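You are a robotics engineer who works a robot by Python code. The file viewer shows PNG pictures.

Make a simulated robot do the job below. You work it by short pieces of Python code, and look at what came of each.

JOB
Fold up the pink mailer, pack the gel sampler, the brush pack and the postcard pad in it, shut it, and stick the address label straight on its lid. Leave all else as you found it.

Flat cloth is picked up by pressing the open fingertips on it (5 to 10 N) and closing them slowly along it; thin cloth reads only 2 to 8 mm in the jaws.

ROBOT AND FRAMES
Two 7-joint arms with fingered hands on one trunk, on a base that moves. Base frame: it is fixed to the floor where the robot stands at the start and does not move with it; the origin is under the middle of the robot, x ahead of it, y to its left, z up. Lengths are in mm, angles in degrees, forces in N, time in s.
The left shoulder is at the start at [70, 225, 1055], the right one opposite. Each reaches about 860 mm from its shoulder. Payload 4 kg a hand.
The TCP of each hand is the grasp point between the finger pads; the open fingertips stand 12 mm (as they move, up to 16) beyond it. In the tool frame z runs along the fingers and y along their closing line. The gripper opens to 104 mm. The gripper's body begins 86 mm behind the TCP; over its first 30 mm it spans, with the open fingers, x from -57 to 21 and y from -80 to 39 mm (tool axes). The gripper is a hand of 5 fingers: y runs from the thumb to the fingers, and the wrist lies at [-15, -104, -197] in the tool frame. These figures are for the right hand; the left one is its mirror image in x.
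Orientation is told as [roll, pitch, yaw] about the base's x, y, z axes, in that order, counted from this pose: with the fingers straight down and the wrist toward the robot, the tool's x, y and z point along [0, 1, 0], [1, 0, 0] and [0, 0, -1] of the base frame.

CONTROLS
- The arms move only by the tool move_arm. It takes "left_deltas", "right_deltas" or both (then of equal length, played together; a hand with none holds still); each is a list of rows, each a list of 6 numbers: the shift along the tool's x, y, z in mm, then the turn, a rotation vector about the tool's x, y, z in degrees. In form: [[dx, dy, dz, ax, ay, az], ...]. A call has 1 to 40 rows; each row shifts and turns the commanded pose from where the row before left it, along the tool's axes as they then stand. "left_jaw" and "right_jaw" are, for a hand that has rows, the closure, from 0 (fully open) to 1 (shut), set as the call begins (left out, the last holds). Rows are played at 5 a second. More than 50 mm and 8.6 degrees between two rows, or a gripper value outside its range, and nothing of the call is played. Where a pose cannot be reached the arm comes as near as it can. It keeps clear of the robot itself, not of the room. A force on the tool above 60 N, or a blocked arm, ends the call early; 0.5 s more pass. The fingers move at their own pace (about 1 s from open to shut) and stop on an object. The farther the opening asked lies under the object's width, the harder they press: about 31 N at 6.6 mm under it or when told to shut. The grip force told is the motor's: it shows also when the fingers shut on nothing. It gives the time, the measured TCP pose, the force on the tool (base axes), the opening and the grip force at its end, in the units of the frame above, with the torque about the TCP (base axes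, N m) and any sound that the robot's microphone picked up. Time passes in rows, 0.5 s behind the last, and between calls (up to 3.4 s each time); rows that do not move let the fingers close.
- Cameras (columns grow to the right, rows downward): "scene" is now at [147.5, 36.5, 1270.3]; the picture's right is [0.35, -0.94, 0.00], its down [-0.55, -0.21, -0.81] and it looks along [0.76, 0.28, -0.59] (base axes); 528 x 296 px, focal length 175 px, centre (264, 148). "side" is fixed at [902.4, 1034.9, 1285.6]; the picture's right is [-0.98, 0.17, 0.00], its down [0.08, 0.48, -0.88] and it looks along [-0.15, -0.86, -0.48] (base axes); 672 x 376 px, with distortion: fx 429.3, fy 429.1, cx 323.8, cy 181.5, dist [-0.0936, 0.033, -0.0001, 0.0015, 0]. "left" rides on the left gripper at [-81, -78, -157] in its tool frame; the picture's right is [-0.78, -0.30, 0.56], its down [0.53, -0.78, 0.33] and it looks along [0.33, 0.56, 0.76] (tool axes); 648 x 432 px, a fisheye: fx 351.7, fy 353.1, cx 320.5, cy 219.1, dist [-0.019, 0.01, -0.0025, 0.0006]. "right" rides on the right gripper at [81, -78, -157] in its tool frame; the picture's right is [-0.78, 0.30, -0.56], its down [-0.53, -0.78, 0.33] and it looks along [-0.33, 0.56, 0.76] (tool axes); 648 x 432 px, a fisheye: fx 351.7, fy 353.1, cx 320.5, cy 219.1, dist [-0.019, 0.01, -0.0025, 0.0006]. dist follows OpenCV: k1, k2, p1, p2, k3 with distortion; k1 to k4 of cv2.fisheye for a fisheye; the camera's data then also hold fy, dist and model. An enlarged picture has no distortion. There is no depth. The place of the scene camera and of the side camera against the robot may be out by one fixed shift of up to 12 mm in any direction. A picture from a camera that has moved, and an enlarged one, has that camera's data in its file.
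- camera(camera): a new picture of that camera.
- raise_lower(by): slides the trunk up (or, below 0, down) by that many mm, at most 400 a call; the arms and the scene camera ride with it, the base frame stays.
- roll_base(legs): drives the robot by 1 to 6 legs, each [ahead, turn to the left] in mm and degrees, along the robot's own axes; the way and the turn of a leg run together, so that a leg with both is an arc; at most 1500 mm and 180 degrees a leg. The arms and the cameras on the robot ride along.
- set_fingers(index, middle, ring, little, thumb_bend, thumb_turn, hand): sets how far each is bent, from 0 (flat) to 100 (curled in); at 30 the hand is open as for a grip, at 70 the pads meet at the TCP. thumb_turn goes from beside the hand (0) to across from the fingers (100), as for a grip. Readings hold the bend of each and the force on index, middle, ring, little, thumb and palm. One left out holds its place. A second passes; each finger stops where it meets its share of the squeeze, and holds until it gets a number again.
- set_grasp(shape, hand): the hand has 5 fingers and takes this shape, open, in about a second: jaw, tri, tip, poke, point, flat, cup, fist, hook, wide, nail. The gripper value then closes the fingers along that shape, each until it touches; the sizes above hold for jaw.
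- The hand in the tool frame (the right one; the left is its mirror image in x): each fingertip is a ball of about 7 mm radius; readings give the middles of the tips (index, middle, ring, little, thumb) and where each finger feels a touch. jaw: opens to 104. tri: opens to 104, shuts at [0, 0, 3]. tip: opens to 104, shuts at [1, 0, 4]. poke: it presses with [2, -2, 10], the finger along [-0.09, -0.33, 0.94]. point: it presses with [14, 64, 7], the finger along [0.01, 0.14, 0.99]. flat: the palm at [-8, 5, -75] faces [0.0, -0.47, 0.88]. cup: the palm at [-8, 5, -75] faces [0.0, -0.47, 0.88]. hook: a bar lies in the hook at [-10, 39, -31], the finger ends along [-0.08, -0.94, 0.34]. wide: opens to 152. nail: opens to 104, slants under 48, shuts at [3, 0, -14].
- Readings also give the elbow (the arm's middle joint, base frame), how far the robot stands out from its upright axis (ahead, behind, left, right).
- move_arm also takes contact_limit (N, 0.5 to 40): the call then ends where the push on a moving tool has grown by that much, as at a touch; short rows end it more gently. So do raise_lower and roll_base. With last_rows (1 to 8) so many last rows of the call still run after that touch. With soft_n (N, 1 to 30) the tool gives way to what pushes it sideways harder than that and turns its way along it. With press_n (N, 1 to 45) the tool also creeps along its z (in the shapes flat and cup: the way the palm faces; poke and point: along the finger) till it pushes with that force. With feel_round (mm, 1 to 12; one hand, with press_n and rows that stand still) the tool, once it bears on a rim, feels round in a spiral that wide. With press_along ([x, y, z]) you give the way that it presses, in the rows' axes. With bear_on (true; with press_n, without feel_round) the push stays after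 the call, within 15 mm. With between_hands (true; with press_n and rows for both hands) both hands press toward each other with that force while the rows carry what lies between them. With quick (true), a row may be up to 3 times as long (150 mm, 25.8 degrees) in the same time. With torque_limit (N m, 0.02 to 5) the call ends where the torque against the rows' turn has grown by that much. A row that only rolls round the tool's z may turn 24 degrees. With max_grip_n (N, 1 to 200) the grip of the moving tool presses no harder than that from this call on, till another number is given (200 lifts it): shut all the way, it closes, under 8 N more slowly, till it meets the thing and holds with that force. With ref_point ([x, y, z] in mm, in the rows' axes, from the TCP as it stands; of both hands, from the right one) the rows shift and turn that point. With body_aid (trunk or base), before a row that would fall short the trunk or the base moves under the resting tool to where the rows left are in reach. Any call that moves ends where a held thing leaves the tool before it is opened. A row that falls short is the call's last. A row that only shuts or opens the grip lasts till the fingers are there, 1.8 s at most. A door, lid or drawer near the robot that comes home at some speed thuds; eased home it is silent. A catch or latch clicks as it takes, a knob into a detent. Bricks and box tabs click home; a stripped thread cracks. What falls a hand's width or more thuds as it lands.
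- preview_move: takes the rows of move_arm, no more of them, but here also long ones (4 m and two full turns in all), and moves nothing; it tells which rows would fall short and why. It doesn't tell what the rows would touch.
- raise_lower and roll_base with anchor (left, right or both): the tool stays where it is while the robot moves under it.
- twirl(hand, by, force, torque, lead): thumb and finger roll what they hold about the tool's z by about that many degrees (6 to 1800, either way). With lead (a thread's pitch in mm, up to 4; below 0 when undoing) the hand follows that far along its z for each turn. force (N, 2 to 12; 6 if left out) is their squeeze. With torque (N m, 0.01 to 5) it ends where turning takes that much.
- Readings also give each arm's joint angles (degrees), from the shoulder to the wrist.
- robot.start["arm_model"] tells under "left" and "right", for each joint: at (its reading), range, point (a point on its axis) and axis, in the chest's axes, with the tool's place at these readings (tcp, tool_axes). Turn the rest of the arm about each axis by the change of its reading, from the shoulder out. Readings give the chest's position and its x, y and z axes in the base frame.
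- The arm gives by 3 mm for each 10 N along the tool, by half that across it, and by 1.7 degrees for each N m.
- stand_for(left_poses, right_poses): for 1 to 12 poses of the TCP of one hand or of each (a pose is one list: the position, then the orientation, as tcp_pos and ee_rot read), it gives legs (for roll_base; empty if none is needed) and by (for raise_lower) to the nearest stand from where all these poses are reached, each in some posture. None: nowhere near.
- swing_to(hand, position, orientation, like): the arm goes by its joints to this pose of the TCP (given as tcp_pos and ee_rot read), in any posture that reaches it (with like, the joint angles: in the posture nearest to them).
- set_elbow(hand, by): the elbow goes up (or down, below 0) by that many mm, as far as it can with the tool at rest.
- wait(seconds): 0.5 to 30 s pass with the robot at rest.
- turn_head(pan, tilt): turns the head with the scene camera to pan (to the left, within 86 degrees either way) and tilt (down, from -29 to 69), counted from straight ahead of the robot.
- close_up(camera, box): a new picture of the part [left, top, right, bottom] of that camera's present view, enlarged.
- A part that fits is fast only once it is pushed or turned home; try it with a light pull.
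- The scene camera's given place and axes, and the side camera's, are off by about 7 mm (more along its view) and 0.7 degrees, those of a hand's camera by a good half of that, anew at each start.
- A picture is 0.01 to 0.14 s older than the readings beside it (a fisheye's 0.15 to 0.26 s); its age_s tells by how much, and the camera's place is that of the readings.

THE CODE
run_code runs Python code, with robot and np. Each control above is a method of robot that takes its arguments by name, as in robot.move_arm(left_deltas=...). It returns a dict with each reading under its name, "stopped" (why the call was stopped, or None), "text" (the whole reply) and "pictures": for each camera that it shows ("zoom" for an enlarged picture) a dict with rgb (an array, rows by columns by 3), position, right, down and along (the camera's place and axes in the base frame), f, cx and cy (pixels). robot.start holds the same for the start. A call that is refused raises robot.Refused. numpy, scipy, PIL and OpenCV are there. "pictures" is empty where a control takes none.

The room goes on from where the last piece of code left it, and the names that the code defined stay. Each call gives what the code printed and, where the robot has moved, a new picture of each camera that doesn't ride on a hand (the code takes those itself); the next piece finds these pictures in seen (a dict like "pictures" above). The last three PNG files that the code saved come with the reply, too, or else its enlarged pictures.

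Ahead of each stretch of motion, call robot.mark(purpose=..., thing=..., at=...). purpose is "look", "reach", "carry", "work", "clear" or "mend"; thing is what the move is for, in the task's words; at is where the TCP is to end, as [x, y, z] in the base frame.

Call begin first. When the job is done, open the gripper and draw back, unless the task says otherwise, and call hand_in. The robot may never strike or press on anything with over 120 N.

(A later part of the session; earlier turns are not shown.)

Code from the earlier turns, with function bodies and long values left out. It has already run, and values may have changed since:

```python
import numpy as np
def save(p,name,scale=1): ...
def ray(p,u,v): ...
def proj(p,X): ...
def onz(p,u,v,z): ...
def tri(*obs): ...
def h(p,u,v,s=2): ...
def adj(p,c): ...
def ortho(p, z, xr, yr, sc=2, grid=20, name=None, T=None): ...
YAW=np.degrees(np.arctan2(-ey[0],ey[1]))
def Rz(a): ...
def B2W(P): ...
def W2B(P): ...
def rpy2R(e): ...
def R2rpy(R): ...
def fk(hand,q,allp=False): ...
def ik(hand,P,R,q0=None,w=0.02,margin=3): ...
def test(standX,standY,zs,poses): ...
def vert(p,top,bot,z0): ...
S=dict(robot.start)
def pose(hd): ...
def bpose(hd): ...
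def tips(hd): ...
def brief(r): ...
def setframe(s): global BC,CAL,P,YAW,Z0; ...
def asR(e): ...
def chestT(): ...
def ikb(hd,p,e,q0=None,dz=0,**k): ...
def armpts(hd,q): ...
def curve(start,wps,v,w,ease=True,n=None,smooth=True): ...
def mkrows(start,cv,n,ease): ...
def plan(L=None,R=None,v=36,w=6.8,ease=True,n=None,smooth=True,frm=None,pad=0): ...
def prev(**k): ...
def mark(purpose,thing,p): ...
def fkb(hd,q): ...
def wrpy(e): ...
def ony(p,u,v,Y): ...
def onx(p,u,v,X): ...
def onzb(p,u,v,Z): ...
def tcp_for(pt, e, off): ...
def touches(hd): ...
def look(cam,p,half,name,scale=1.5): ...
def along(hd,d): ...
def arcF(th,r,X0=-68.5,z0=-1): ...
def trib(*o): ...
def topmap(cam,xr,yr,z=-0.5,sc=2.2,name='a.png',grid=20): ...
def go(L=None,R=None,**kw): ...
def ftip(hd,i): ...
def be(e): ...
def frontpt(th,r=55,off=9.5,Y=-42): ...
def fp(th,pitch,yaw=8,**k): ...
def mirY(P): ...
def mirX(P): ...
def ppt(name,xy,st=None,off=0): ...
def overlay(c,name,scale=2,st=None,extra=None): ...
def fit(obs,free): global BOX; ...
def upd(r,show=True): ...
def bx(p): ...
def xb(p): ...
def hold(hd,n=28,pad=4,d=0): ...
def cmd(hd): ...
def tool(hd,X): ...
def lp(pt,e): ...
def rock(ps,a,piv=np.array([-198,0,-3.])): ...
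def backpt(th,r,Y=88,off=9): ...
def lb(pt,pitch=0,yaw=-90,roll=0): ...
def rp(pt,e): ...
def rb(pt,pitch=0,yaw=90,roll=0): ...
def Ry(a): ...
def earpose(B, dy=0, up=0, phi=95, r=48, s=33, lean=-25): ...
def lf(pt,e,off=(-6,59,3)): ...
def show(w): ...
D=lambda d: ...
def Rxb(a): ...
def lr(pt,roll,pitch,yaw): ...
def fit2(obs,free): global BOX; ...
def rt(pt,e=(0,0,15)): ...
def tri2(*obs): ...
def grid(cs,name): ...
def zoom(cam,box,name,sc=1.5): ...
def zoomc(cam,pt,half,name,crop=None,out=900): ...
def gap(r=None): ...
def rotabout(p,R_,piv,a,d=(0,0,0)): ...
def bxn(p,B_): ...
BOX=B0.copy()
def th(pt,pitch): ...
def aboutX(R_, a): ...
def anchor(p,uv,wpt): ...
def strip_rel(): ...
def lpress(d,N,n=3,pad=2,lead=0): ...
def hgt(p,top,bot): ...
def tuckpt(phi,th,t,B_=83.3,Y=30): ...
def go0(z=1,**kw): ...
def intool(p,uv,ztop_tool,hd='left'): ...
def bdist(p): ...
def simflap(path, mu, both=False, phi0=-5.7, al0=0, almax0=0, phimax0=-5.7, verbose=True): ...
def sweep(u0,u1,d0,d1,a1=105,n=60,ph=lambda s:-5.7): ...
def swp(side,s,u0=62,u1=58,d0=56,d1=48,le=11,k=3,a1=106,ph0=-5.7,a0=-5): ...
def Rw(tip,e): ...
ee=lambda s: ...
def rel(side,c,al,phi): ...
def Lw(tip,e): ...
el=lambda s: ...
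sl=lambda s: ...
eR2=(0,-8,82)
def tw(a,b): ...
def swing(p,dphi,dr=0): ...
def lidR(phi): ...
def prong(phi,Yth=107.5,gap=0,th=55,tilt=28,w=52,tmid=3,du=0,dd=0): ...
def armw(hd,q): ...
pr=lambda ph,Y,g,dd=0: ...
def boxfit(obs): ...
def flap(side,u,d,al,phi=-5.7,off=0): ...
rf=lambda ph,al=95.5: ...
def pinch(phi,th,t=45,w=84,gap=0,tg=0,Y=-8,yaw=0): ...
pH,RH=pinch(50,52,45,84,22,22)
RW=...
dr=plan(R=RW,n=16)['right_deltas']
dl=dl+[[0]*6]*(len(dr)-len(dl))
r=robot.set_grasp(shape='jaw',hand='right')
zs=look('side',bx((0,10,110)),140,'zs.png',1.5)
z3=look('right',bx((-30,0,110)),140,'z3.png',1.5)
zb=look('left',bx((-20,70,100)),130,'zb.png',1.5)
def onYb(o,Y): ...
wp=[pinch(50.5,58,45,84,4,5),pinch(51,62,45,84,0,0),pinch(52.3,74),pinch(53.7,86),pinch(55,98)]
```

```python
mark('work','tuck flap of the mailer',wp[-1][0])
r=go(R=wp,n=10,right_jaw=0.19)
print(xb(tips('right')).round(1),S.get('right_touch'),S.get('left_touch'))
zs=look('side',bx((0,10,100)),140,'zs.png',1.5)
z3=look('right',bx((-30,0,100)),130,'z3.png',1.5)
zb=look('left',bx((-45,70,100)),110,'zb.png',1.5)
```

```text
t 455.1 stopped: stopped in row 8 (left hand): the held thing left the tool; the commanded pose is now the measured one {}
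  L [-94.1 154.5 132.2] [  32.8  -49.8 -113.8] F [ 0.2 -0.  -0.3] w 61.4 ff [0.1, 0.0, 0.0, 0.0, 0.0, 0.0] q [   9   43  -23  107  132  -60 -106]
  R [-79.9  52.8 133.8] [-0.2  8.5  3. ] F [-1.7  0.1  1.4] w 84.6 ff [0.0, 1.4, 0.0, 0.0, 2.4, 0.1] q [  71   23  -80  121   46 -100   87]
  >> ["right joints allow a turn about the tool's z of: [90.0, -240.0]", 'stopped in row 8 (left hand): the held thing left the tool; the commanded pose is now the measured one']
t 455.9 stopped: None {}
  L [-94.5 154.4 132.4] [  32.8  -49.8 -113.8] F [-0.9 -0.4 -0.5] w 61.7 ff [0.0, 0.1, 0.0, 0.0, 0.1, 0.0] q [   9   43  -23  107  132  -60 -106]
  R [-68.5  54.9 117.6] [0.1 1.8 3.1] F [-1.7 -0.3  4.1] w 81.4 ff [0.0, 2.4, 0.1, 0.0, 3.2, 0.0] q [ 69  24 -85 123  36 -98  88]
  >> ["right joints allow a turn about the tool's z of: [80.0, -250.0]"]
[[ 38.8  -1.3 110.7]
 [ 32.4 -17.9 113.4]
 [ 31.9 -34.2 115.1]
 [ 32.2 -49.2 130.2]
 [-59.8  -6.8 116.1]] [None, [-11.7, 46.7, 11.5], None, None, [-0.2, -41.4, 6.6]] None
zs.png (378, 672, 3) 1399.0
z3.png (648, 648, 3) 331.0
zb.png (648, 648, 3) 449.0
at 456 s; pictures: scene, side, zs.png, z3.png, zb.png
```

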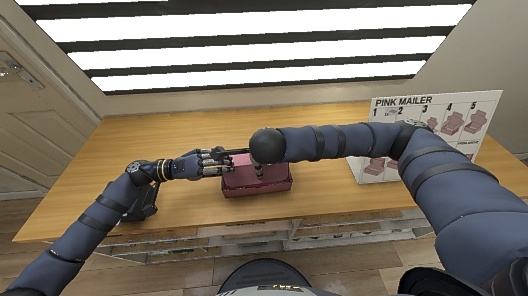

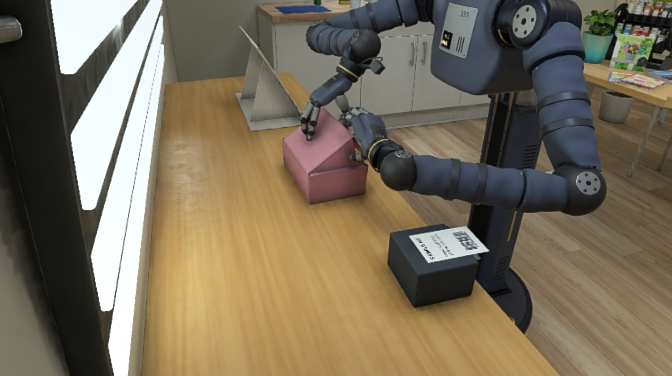

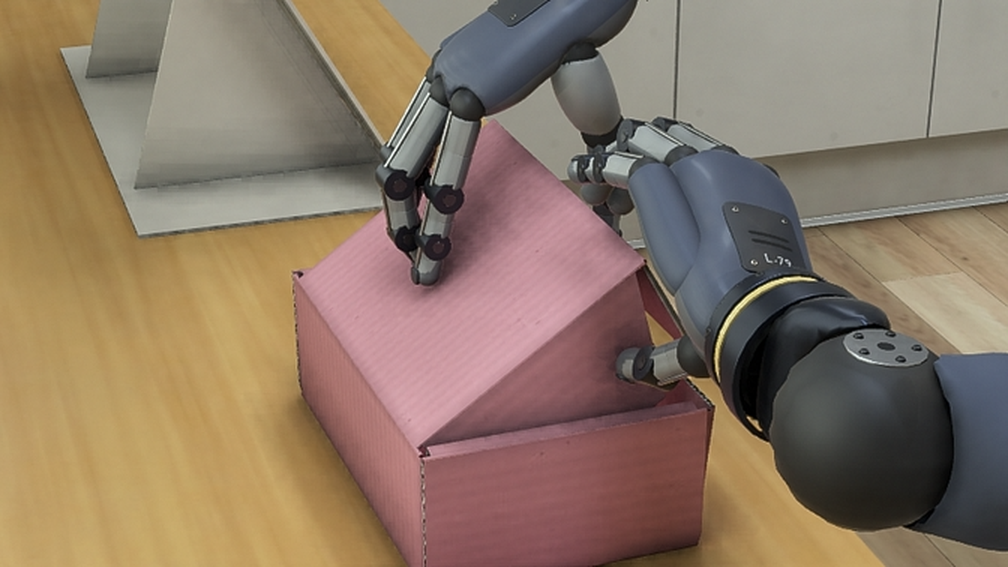

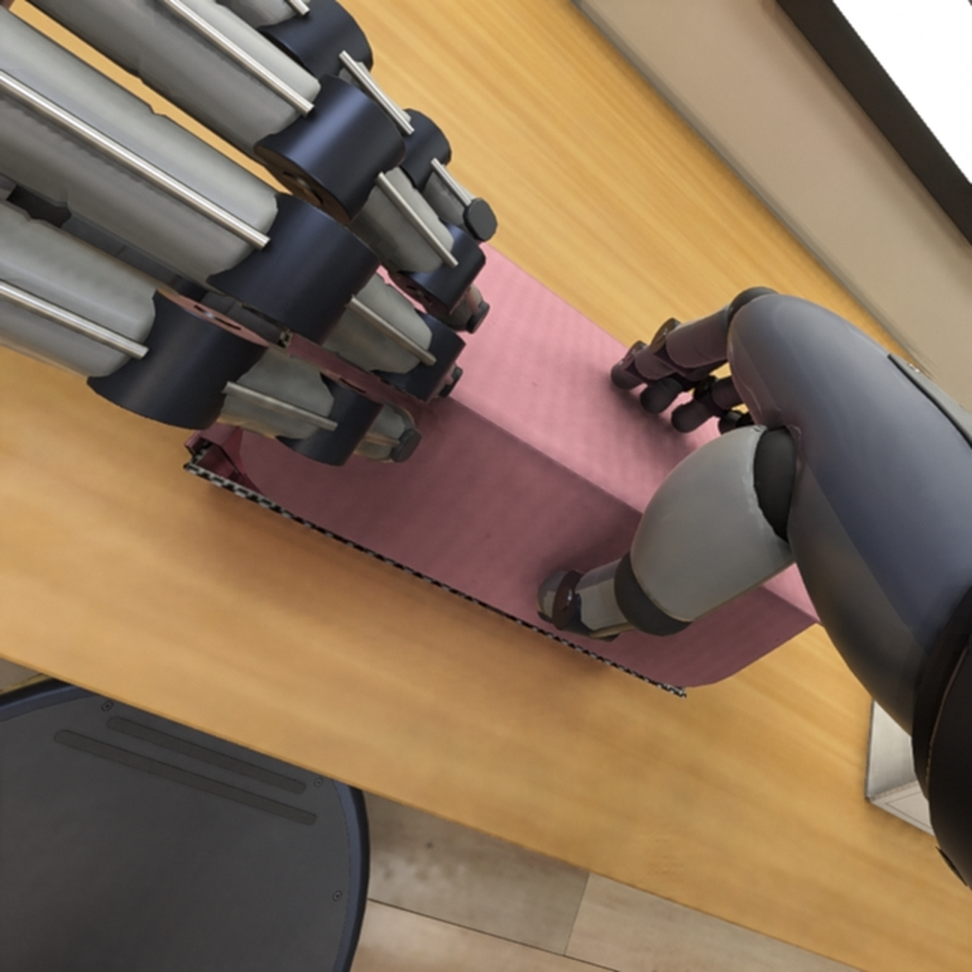

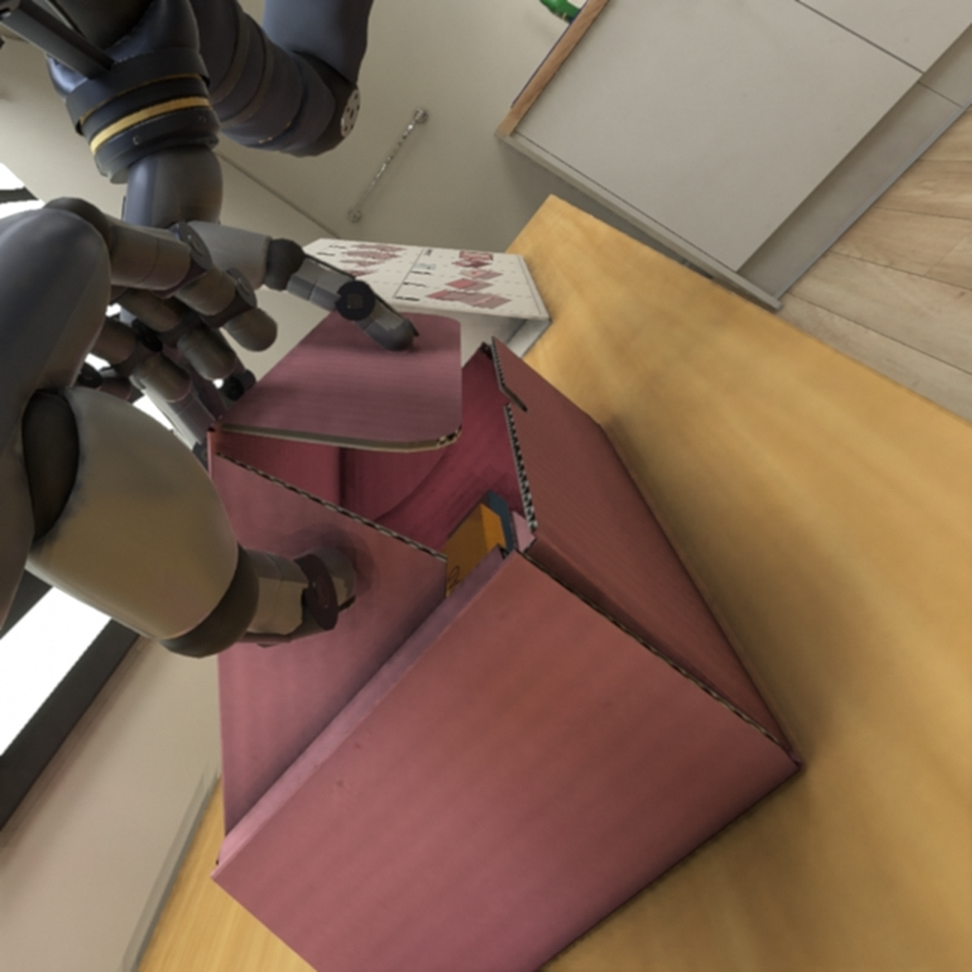

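```python
print('lid L',tw(h(zb,211,430,1.5),h(zs,644,266,1.5)))
print('hinge L',tw(h(zb,217,866,1.5),h(zs,421,453,1.5)),'hinge R',onYb(h(zs,294,273,1.5),-109),xb(onzb(*h(zs,294,273,1.5),72.5)))
print('F L',tw(h(zb,533,537,1.5),h(z3,186,467,1.5)),tw(h(zb,533,537,1.5),h(zs,714,406,1.5)),'F R',tw(h(zb,494,339,1.5),h(z3,685,693,1.5)))
print('tuck tip L',tw(h(zb,460,428,1.5),h(z3,256,489,1.5)),onYb(h(zb,460,428,1.5),83),' t52',onYb(h(zb,410,447,1.5),98))
print('tuck tip R',tw(h(zb,459,322,1.5),h(z3,690,686,1.5)))
print('bottom FL',xb(onzb(*h(zb,801,765,1.5),-2.5)),xb(onzb(*h(zs,700,545,1.5),-2.5)),'RR',xb(onzb(*h(zs,301,394,1.5),-2.5)))
print('R crease',[xb(onzb(*h(z3,*uv,1.5),148)).round(1) for uv in[(455,398),(638,512),(815,620)]])
```

```text
lid L (array([-33.8, 105.8, 146.4]), [2.6, 2.6])
hinge L (array([ 76.7, 109.4,  71.9]), [1.5, 1.5]) hinge R [  77.7 -109.    70.4] [  78.88 -104.21   72.5 ]
F L (array([-64.4, 110.4,  72.7]), [1.9, 1.9]) (array([-67.2, 114.3,  72.4]), [1.6, 1.6]) F R (array([ -65.3, -102.3,   72.8]), [3.3, 3.3])
tuck tip L (array([-66.8,  87.8,  96.4]), [4.2, 4.2]) [-69.7  83.   95.1]  t52 [-62.   98.  104.6]
tuck tip R (array([-64.5, -85.8,  94.3]), [3.3, 3.3])
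bottom FL [-59.66 107.66  -2.5 ] [-61.45 118.14  -2.5 ] RR [  77.85 -108.66   -2.5 ]
R crease [array([-29. ,  59.2, 148. ]), array([-30.1,  -4.7, 148. ]), array([-30.8, -88.9, 148. ])]
at 456 s; pictures: none, as the robot has not moved
```

```python
p,Rr=bpose('left'); eB=be((0,-15,-91))
LW=[(p+Rz(3)@[0,48,8],Rr),(bx((35,172,128)),be((14,-32,-100))),(bx((105,140,85)),be((2,-17,-92))),(bx((112,75,46)),eB),(bx((104,56,41)),eB)]
mark('reach','back wall of the mailer (as a stop)',bx((96,55,40)))
prev(L=LW)
r=go(L=LW,n=13)
print(xb(tips('left')).round(1),S.get('right_touch'),S.get('left_touch'))
zs=look('side',bx((20,10,80)),140,'zs.png',1.5)
z3=look('right',bx((-30,0,100)),130,'z3.png',1.5)
zb=look('left',bx((40,50,70)),110,'zb.png',1.5)
```

```text
11 rows: every row is in reach
left fingertips at the last pose, as now bent (base frame): [[832.0, 112.0, 810.0], [849.0, 115.0, 810.0], [865.0, 119.0, 814.0], [879.0, 121.0, 826.0], [825.0, 186.0, 791.0]]
t 458.9 stopped: None {}
  L [ 45.  124.4  40.1] [  0.2 -15.2 -88.2] F [-0.6 -0.7 -0.9] w 61.7 ff [0.1, 0.0, 0.0, 0.0, 0.1, 0.0] q [ 47  29 -51  77  96 -65 -64]
  R [-68.   53.  114.5] [0.1 2.1 2.9] F [-1.6  0.3  1.6] w 83.3 ff [0.0, 0.6, 0.0, 0.0, 2.8, 0.0] q [ 69  24 -85 123  37 -98  88]
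  >> ["left joints allow a turn about the tool's z of: [120.0, -150.0]"]
[[ 95.9  18.9  46.7]
 [113.4  18.1  46.3]
 [130.1  19.   50.3]
 [143.   19.9  63. ]
 [103.1  93.6  27.6]] [None, [-12.0, 46.6, 11.1], None, None, [-0.2, -42.7, 6.1]] None
zs.png (378, 672, 3) 1401.4
z3.png (648, 648, 3) 326.2
zb.png (648, 648, 3) 291.3
at 459 s; pictures: scene, side, zs.png, z3.png, zb.png
```

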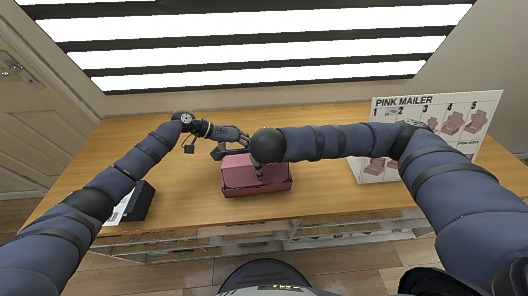

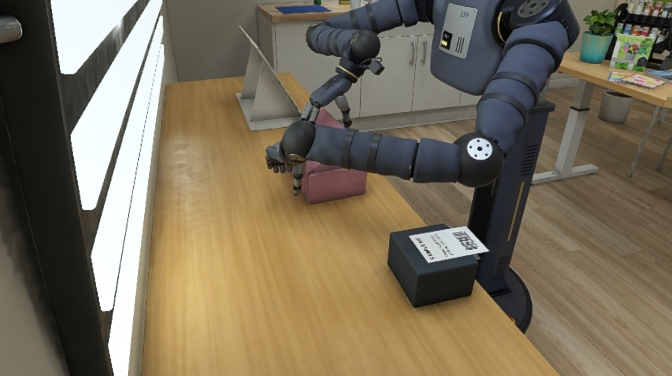

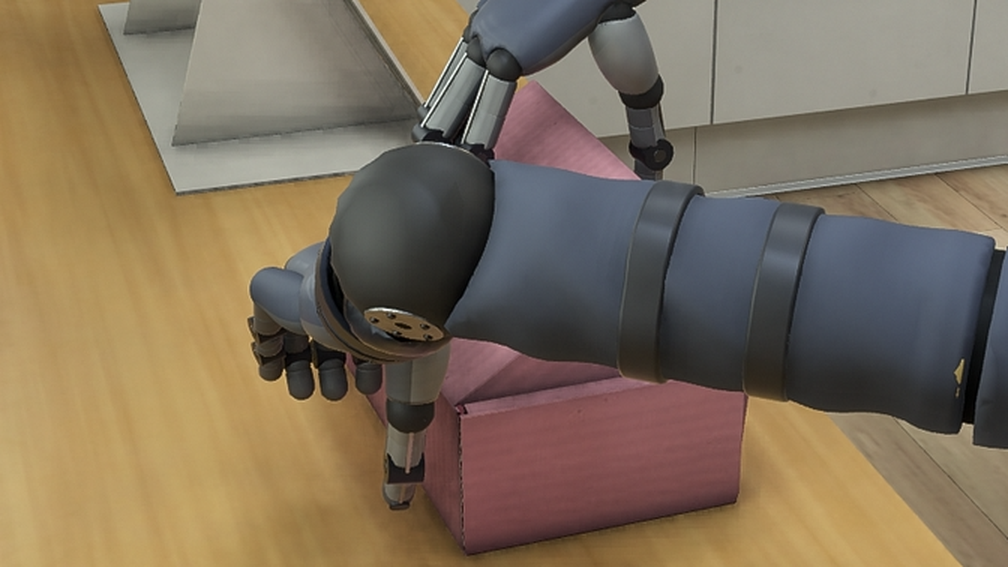

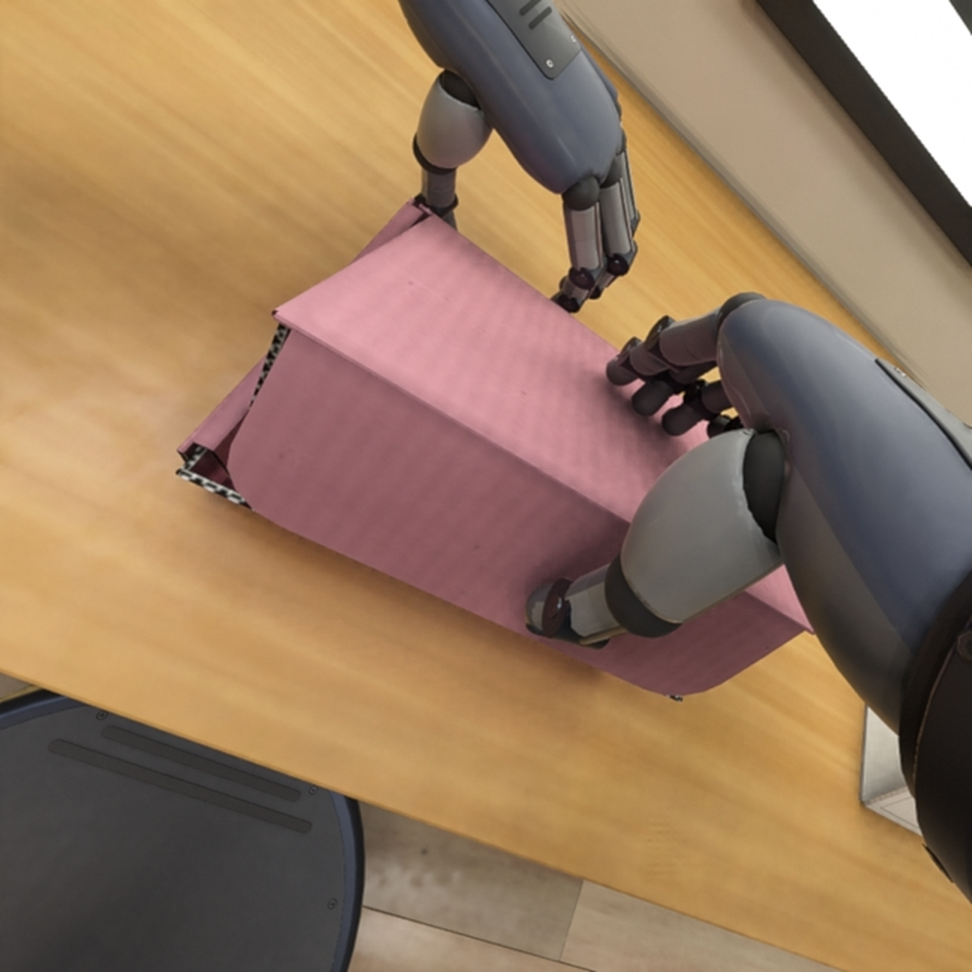

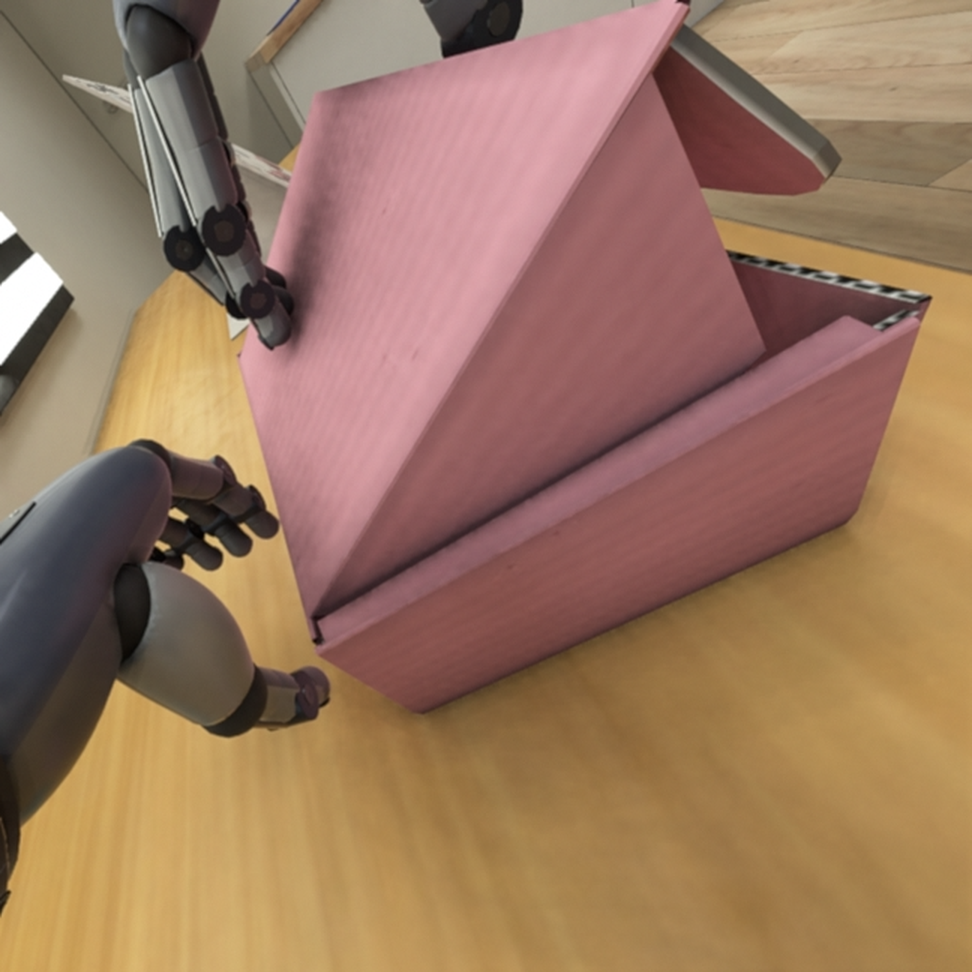

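```python
print('hinge L',tw(h(zb,317,644,1.5),h(z3,417,197,1.5)),tw(h(zb,317,644,1.5),h(zs,459,410,1.5)))
print('F L',tw(h(zb,930,298,1.5),h(z3,178,473,1.5)),'F R',xb(onzb(*h(z3,682,698,1.5),72.5)))
print('lid L',tw(h(zb,686,4,1.5),h(z3,275,314,1.5)))
print('tuck t64',tw(h(zb,838,160,1.5),h(z3,230,478,1.5)),'t68',tw(h(zb,820,186,1.5),h(z3,252,510,1.5)))
print('bottom',[xb(onzb(*h(zb,*uv,1.5),-2.5)).round(1) for uv in[(421,712),(845,523)]],[xb(onzb(*h(zs,*uv,1.5),-2.5)).round(1) for uv in[(468,554),(738,501)]])
print('R lid line',[xb(onzb(*h(z3,*uv,1.5),73)).round(1) for uv in[(437,213),(610,341)]],'hinge R',onYb(h(zb,238,356,1.5),-109))
print(xb(tips('right')).round(1))
```

```text
hinge L (array([ 70.6, 112.4,  83.8]), [2.3, 2.3]) (array([ 75.6, 104. ,  67.9]), [0.6, 0.6])
F L (array([-62.9, 109.6,  75.5]), [2.0, 2.0]) F R [ -62.92 -103.55   72.5 ]
lid L (array([-30.4, 103.6, 143.7]), [0.9, 0.9])
tuck t64 (array([-60.9,  94. , 100.6]), [2.0, 2.0]) t68 (array([-65.7,  85.9,  90.9]), [1.2, 1.2])
bottom [array([ 75.3, 105.8,  -2.5]), array([-60.1, 106.8,  -2.5])] [array([ 76.7, 116.6,  -2.5]), array([-61.6, 116.7,  -2.5])]
R lid line [array([ 81.8, 103.7,  73. ]), array([81.6, -1.7, 73. ])] hinge R [  74.4 -109.    72.3]
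[[ 40.2  -2.5 108.7]
 [ 34.  -19.8 109.5]
 [ 32.2 -36.3 111.8]
 [ 32.4 -51.3 126.8]
 [-61.7  -9.2 113.4]]
at 459 s; pictures: none, as the robot has not moved
```

```python
HG=np.array([79.,0,72.])
pl,Rl=bpose('left')
mark('work','tuck flap of the mailer',pinch(58.5,104,43,84,-2,-1.2)[0])
r=go(L=[(pl+Rz(3)@[-8,0,0],eB)],n=2)
r=go(R=[pinch(57,97,44,84,-1.5,-1),pinch(58.5,104,43,84,-2,-1.2)],n=4)
print(xb(tips('right')).round(1),xb(tips('left')[0]).round(1),S.get('right_touch'),S.get('left_touch'))
zc=look('scene',bx((-50,0,80)),110,'zc.png',2)
z3=look('right',bx((-40,0,90)),120,'z3.png',1.5)
zb=look('left',bx((-10,70,90)),90,'zb.png',1.5)
```

```text
t 459.8 stopped: None {}
  L [ 37.5 123.3  39.8] [  0.1 -14.8 -87.7] F [ 1.   0.5 -0.6] w 61.5 ff [0.5, 0.0, 0.1, 0.0, 0.1, 0.1] q [ 46  30 -51  79  95 -64 -62]
  R [-67.9  53.  114.4] [0.1 2.1 2.9] F [-2.  -0.5  3.6] w 83.3 ff [0.0, 0.6, 0.1, 0.0, 2.8, 0.0] q [ 69  24 -85 123  37 -98  88]
  >> ["left joints allow a turn about the tool's z of: [120.0, -150.0]"]
t 461.0 stopped: None {}
  L [ 37.2 123.2  40.1] [ -0.1 -14.9 -87.6] F [ 1.4 -0.2 -0.4] w 61.3 ff [1.2, 0.1, 0.0, 0.1, 0.0, 0.0] q [ 46  30 -51  79  95 -64 -62]
  R [-59.7  54.1 106.6] [-0.1  0.8  3.2] F [-3.4  0.9  5.9] w 84.5 ff [0.1, 3.5, 0.0, 0.0, 4.3, 0.0] q [ 68  24 -86 121  34 -96  88]
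  >> ["right joints allow a turn about the tool's z of: [80.0, -250.0]"]
[[ 48.7  -1.5 102. ]
 [ 42.3 -18.6 102.2]
 [ 40.8 -35.4 105. ]
 [ 40.7 -50.3 120.1]
 [-56.8  -7.4 104.4]] [88.4 17.9 46.5] [None, [-11.3, 49.5, 12.0], None, None, [-0.2, -45.0, 3.2]] [[-14.3, 43.7, -17.6], None, None, None, None]
zc.png (296, 528, 3) 757.5
z3.png (648, 648, 3) 349.5
zb.png (648, 648, 3) 234.3
at 461 s; pictures: scene, side, zc.png, z3.png, zb.png
```

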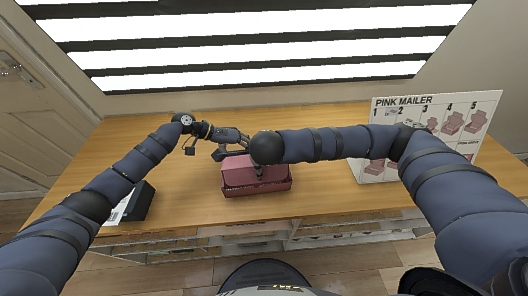

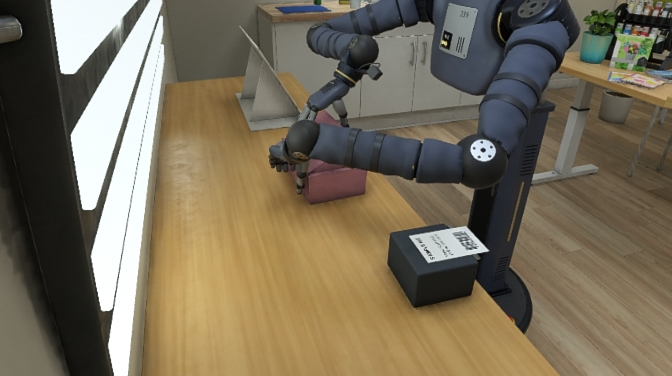

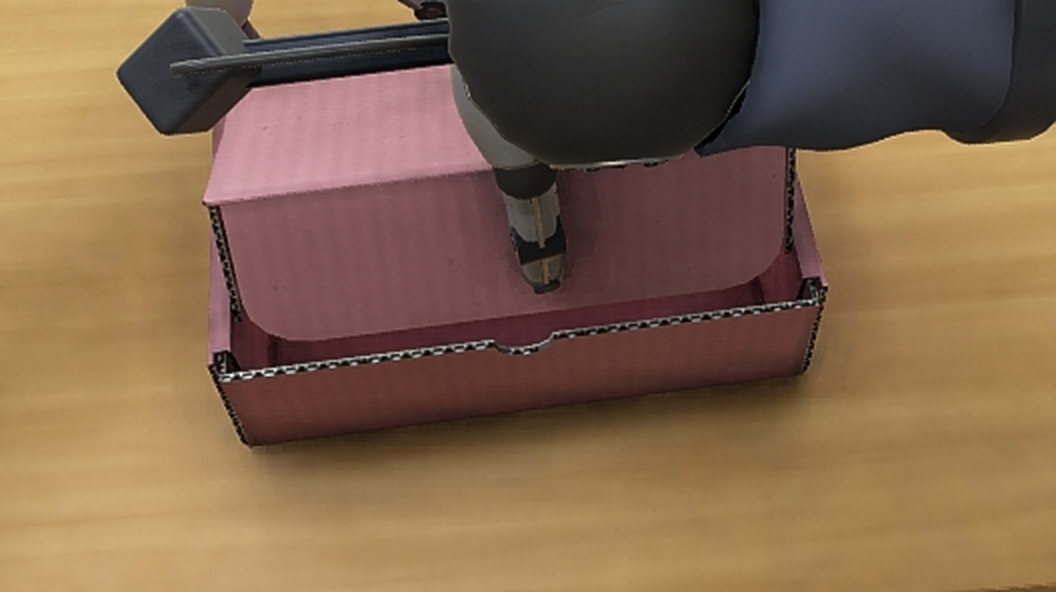

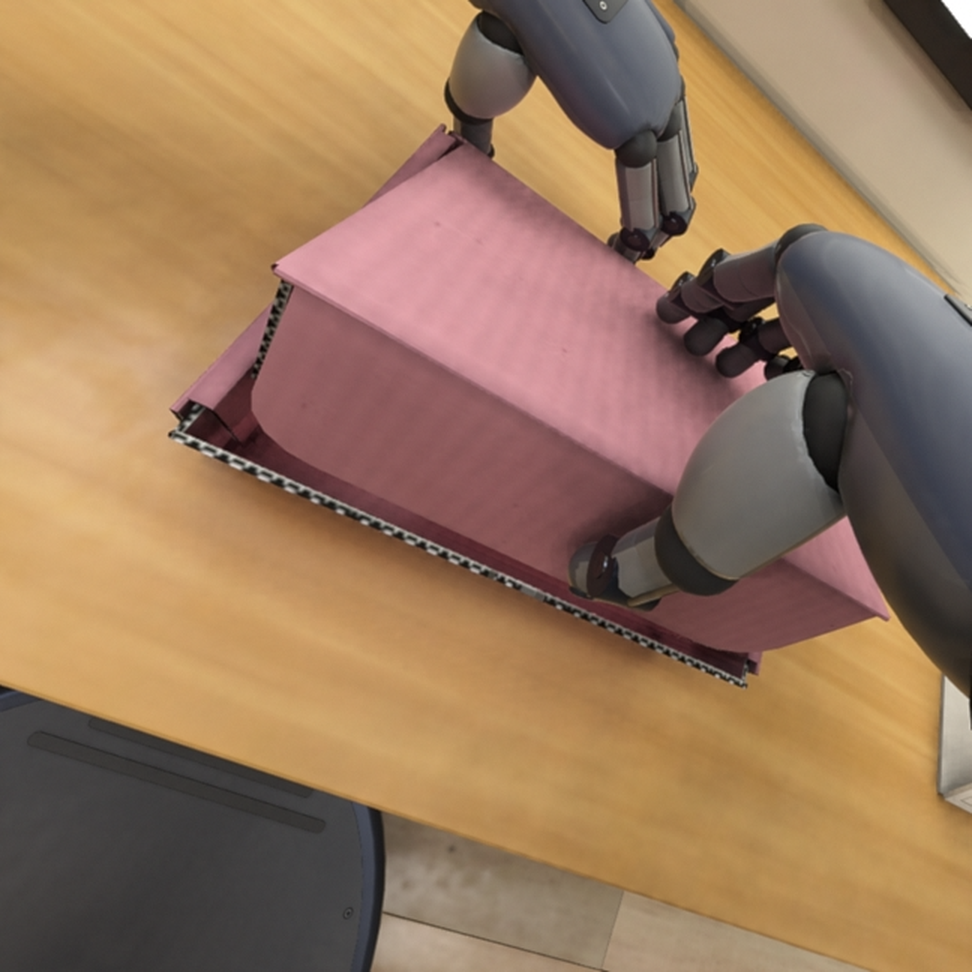

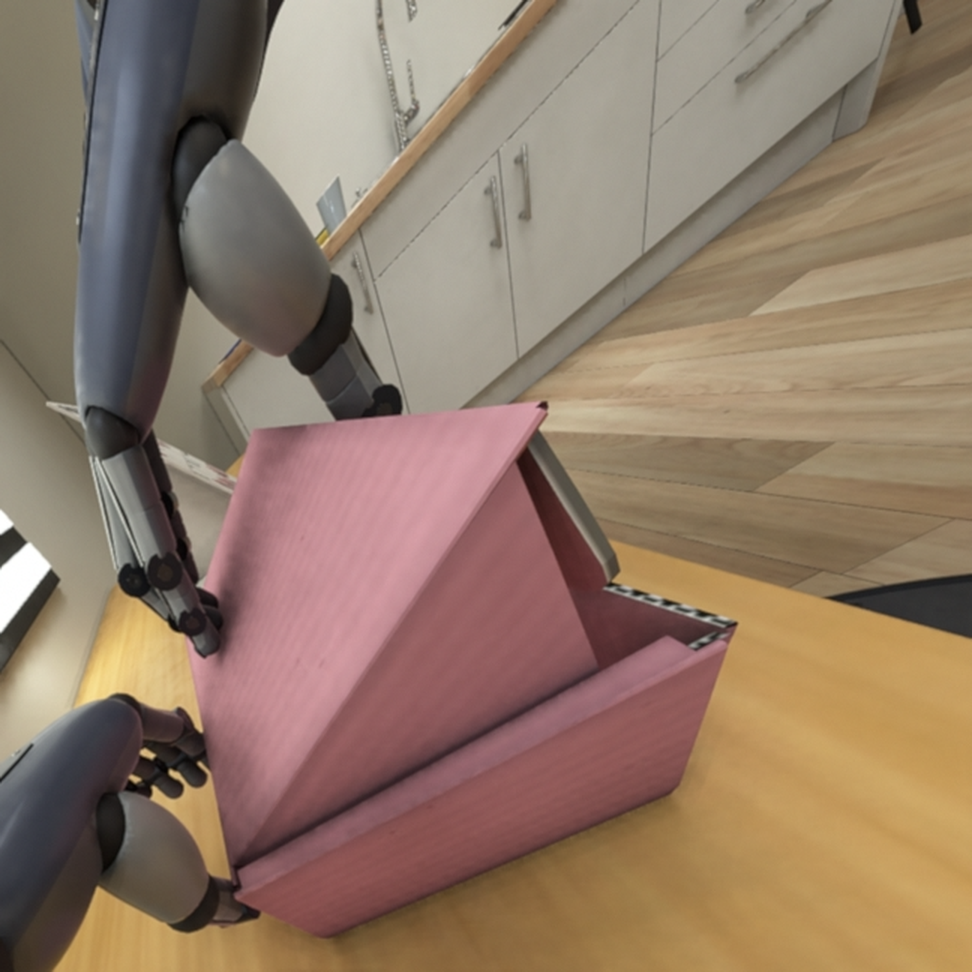

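```python
print('tuck t68',xb(onzb(*h(z3,290,458,1.5),78)),xb(onzb(*h(zc,305,341,2),78)),tw(h(z3,290,458,1.5),h(zc,305,341,2)),'F',tw(h(z3,170,434,1.5),h(zc,220,379,2)),'lid',tw(h(z3,273,267,1.5),h(zc,203,203,2)))
mark('work','lid of the mailer',pinch(71,101,28,84,-2,-1)[0])
r=go(R=[pinch(63,103,38,84,-2,-1.2),pinch(67,102,33,84,-2,-1.2),pinch(71,101,28,84,-2,-1)],n=5)
print(xb(tips('right')).round(1),xb(tips('left')[0]).round(1),S.get('right_touch'),S.get('left_touch'))
zc=look('scene',bx((-50,0,80)),110,'zc.png',2)
z3=look('right',bx((-40,0,90)),120,'z3.png',1.5)
zb=look('left',bx((-10,70,80)),90,'zb.png',1.5)
```

```text
tuck t68 [-55.41  83.04  78.  ] [-55.65  81.55  78.  ] (array([-55.2,  82.4,  76.9]), [0.7, 0.7]) F (array([-61.1, 112.8,  67.4]), [0.9, 0.9]) lid (array([-29.5, 106.1, 134.5]), [1.2, 1.2])
t 462.5 stopped: None {}
  L [ 37.2 123.2  40. ] [ -0.1 -14.9 -87.6] F [2.  0.4 0.5] w 61.2 ff [2.0, 0.0, 0.0, 0.0, 0.0, 0.1] q [ 46  30 -51  79  95 -64 -62]
  R [-59.4  55.   97.5] [-0.3 -3.2  3.1] F [-2.4 -2.1 11.5] w 82.0 ff [1.7, 10.4, 0.1, 0.0, 4.7, 0.0] q [ 67  24 -88 123  28 -96  90]
  >> ["right joints allow a turn about the tool's z of: [80.0, -250.0]"]
[[ 47.1  -1.6  95.5]
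 [ 44.4 -17.1  97.4]
 [ 41.1 -34.5  99.2]
 [ 40.  -49.4 114.4]
 [-47.1  -7.1  91.5]] [88.4 17.9 46.4] [[5.6, 49.5, 10.7], [-10.0, 49.7, 11.2], None, None, [0.4, -37.1, 4.1]] [[-14.5, 44.1, -18.2], None, None, None, None]
zc.png (296, 528, 3) 757.5
z3.png (648, 648, 3) 328.5
zb.png (648, 648, 3) 230.9
at 463 s; pictures: scene, side, zc.png, z3.png, zb.png
```

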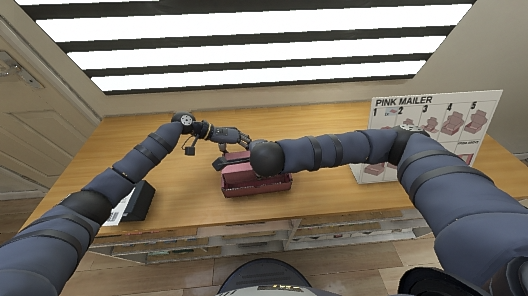

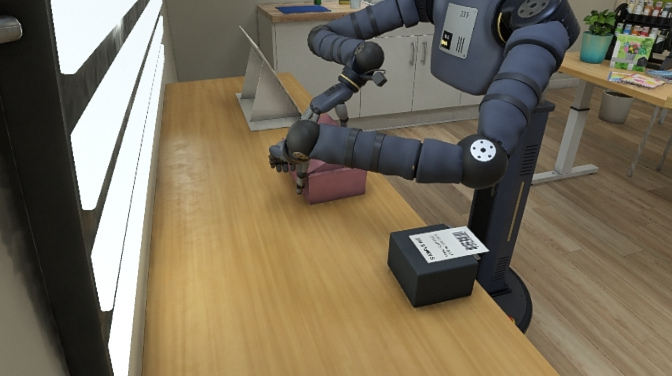

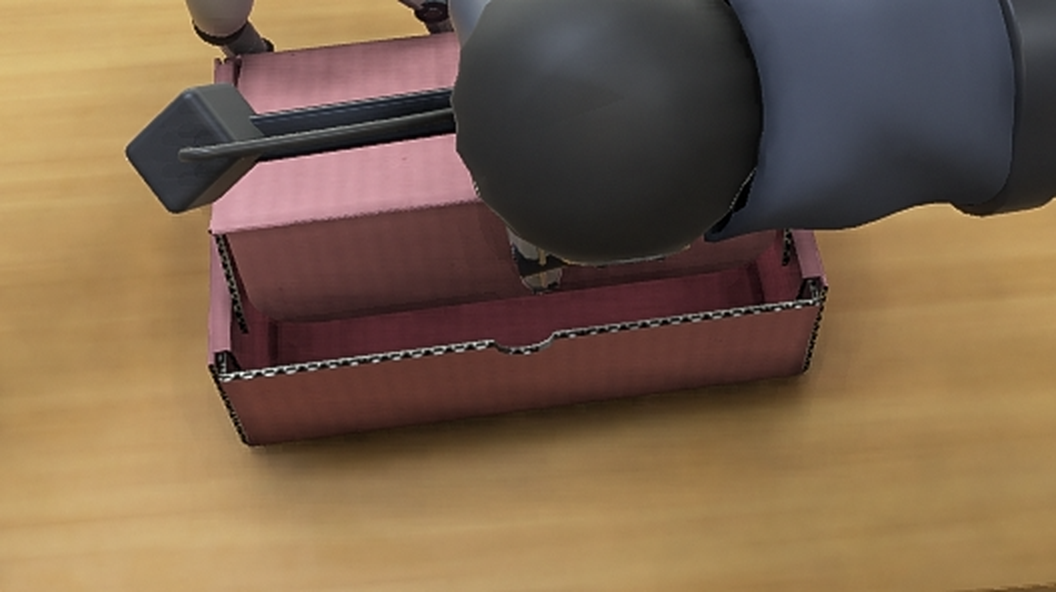

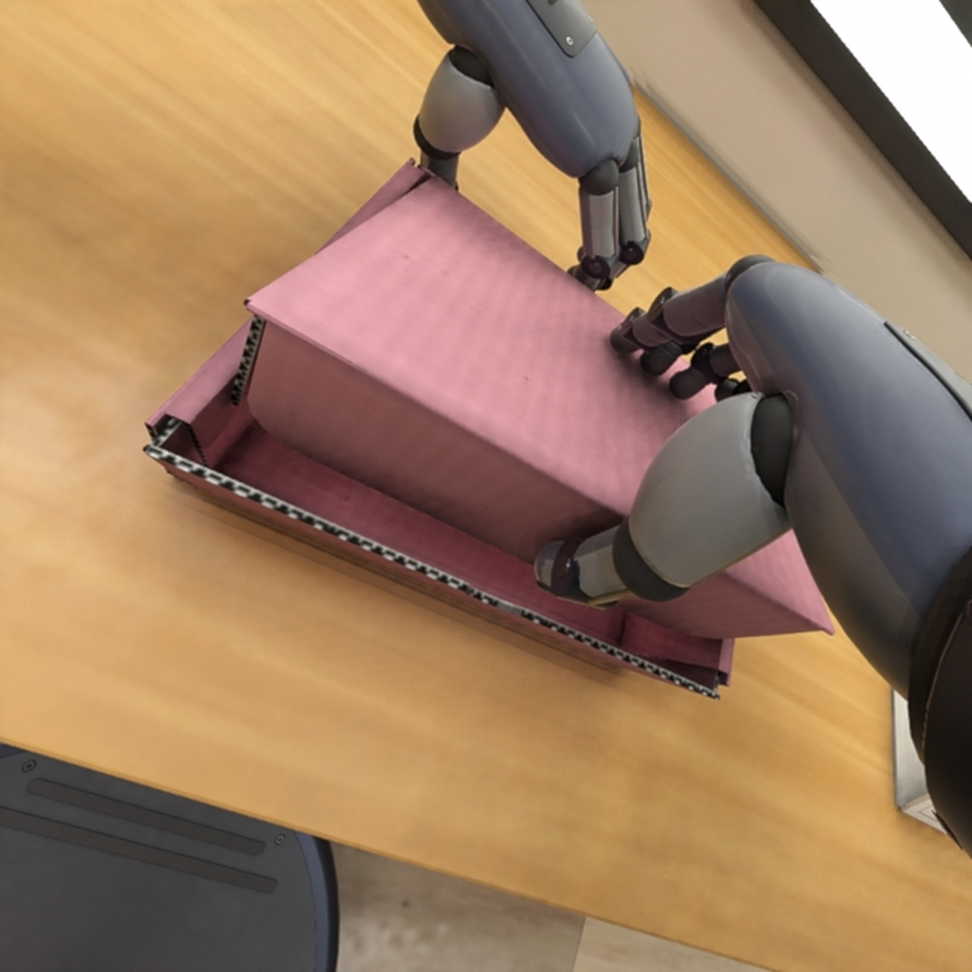

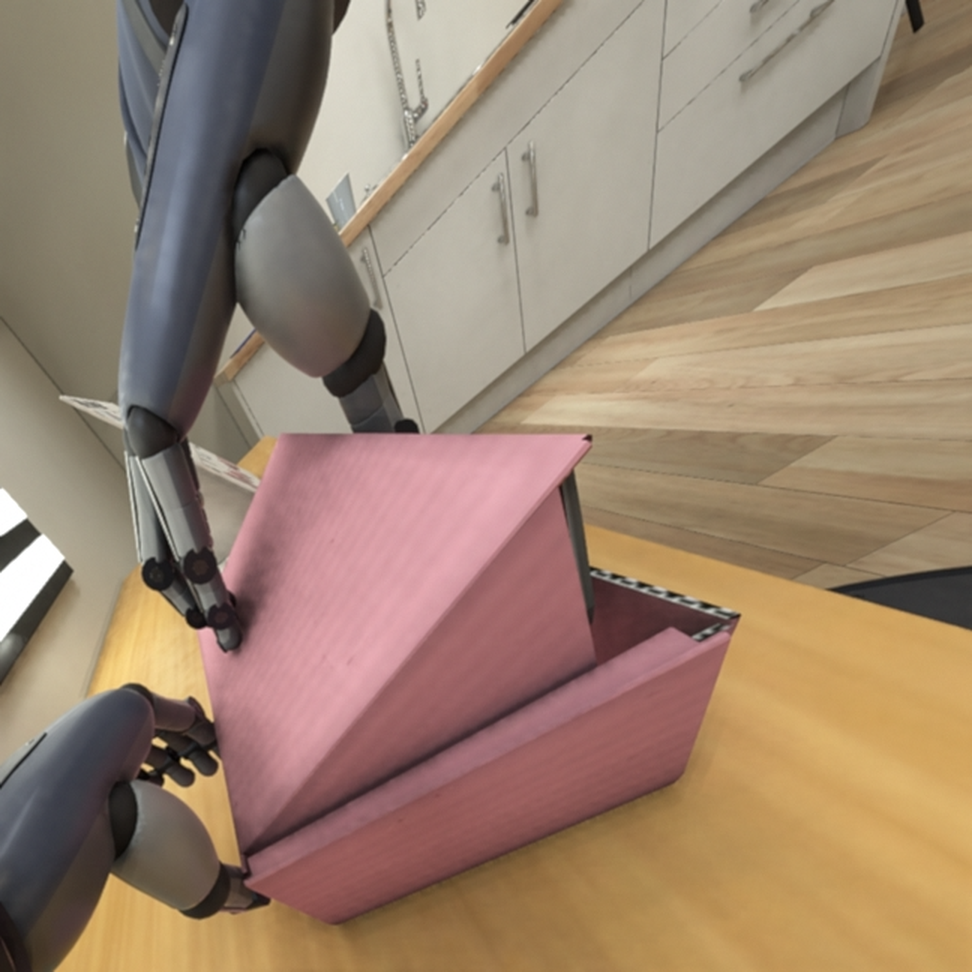

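```python
p,Rr=bpose('right')
r=go(R=[(p+Rz(3)@[-7,0,-3.5],be((0,-1.2,0))),(p+Rz(3)@[-14,0,-7.5],be((0,0.6,0)))],n=4)
print(xb(tips('right')).round(1),xb(tips('left')[0]).round(1),S.get('right_touch'),S.get('left_touch'))
zc=look('scene',bx((-50,0,80)),110,'zc.png',2)
z3=look('right',bx((-40,0,80)),120,'z3.png',1.5)
zb=look('left',bx((-10,70,70)),90,'zb.png',1.5)
```

```text
t 463.8 stopped: None {}
  L [ 37.6 123.2  41.6] [ -0.2 -14.9 -87.8] F [0.4 0.4 0.1] w 61.2 ff [0.0, 0.0, 0.0, 0.0, 0.0, 0.0] q [ 46  30 -51  79  95 -64 -62]
  R [-72.5  54.3  89.9] [ 0.2 -0.3  2.7] F [ 2.  -0.1 11.6] w 83.1 ff [2.5, 9.7, 2.0, 0.0, 4.6, 0.0] q [ 66  24 -88 123  30 -96  91]
  >> ["right joints allow a turn about the tool's z of: [80.0, -250.0]"]
[[ 36.6  -1.6  86.5]
 [ 38.  -17.8  87.4]
 [ 28.2 -35.7  90.4]
 [ 27.3 -49.9 104.1]
 [-62.6  -6.6  86.7]] [88.8 18.9 46.8] [[6.0, 53.5, 9.7], [-11.4, 56.7, 10.1], [-30.9, 48.5, 8.0], None, [-0.5, -37.7, 4.7]] None
zc.png (296, 528, 3) 757.5
z3.png (648, 648, 3) 355.3
zb.png (648, 648, 3) 228.1
at 464 s; pictures: scene, side, zc.png, z3.png, zb.png
```

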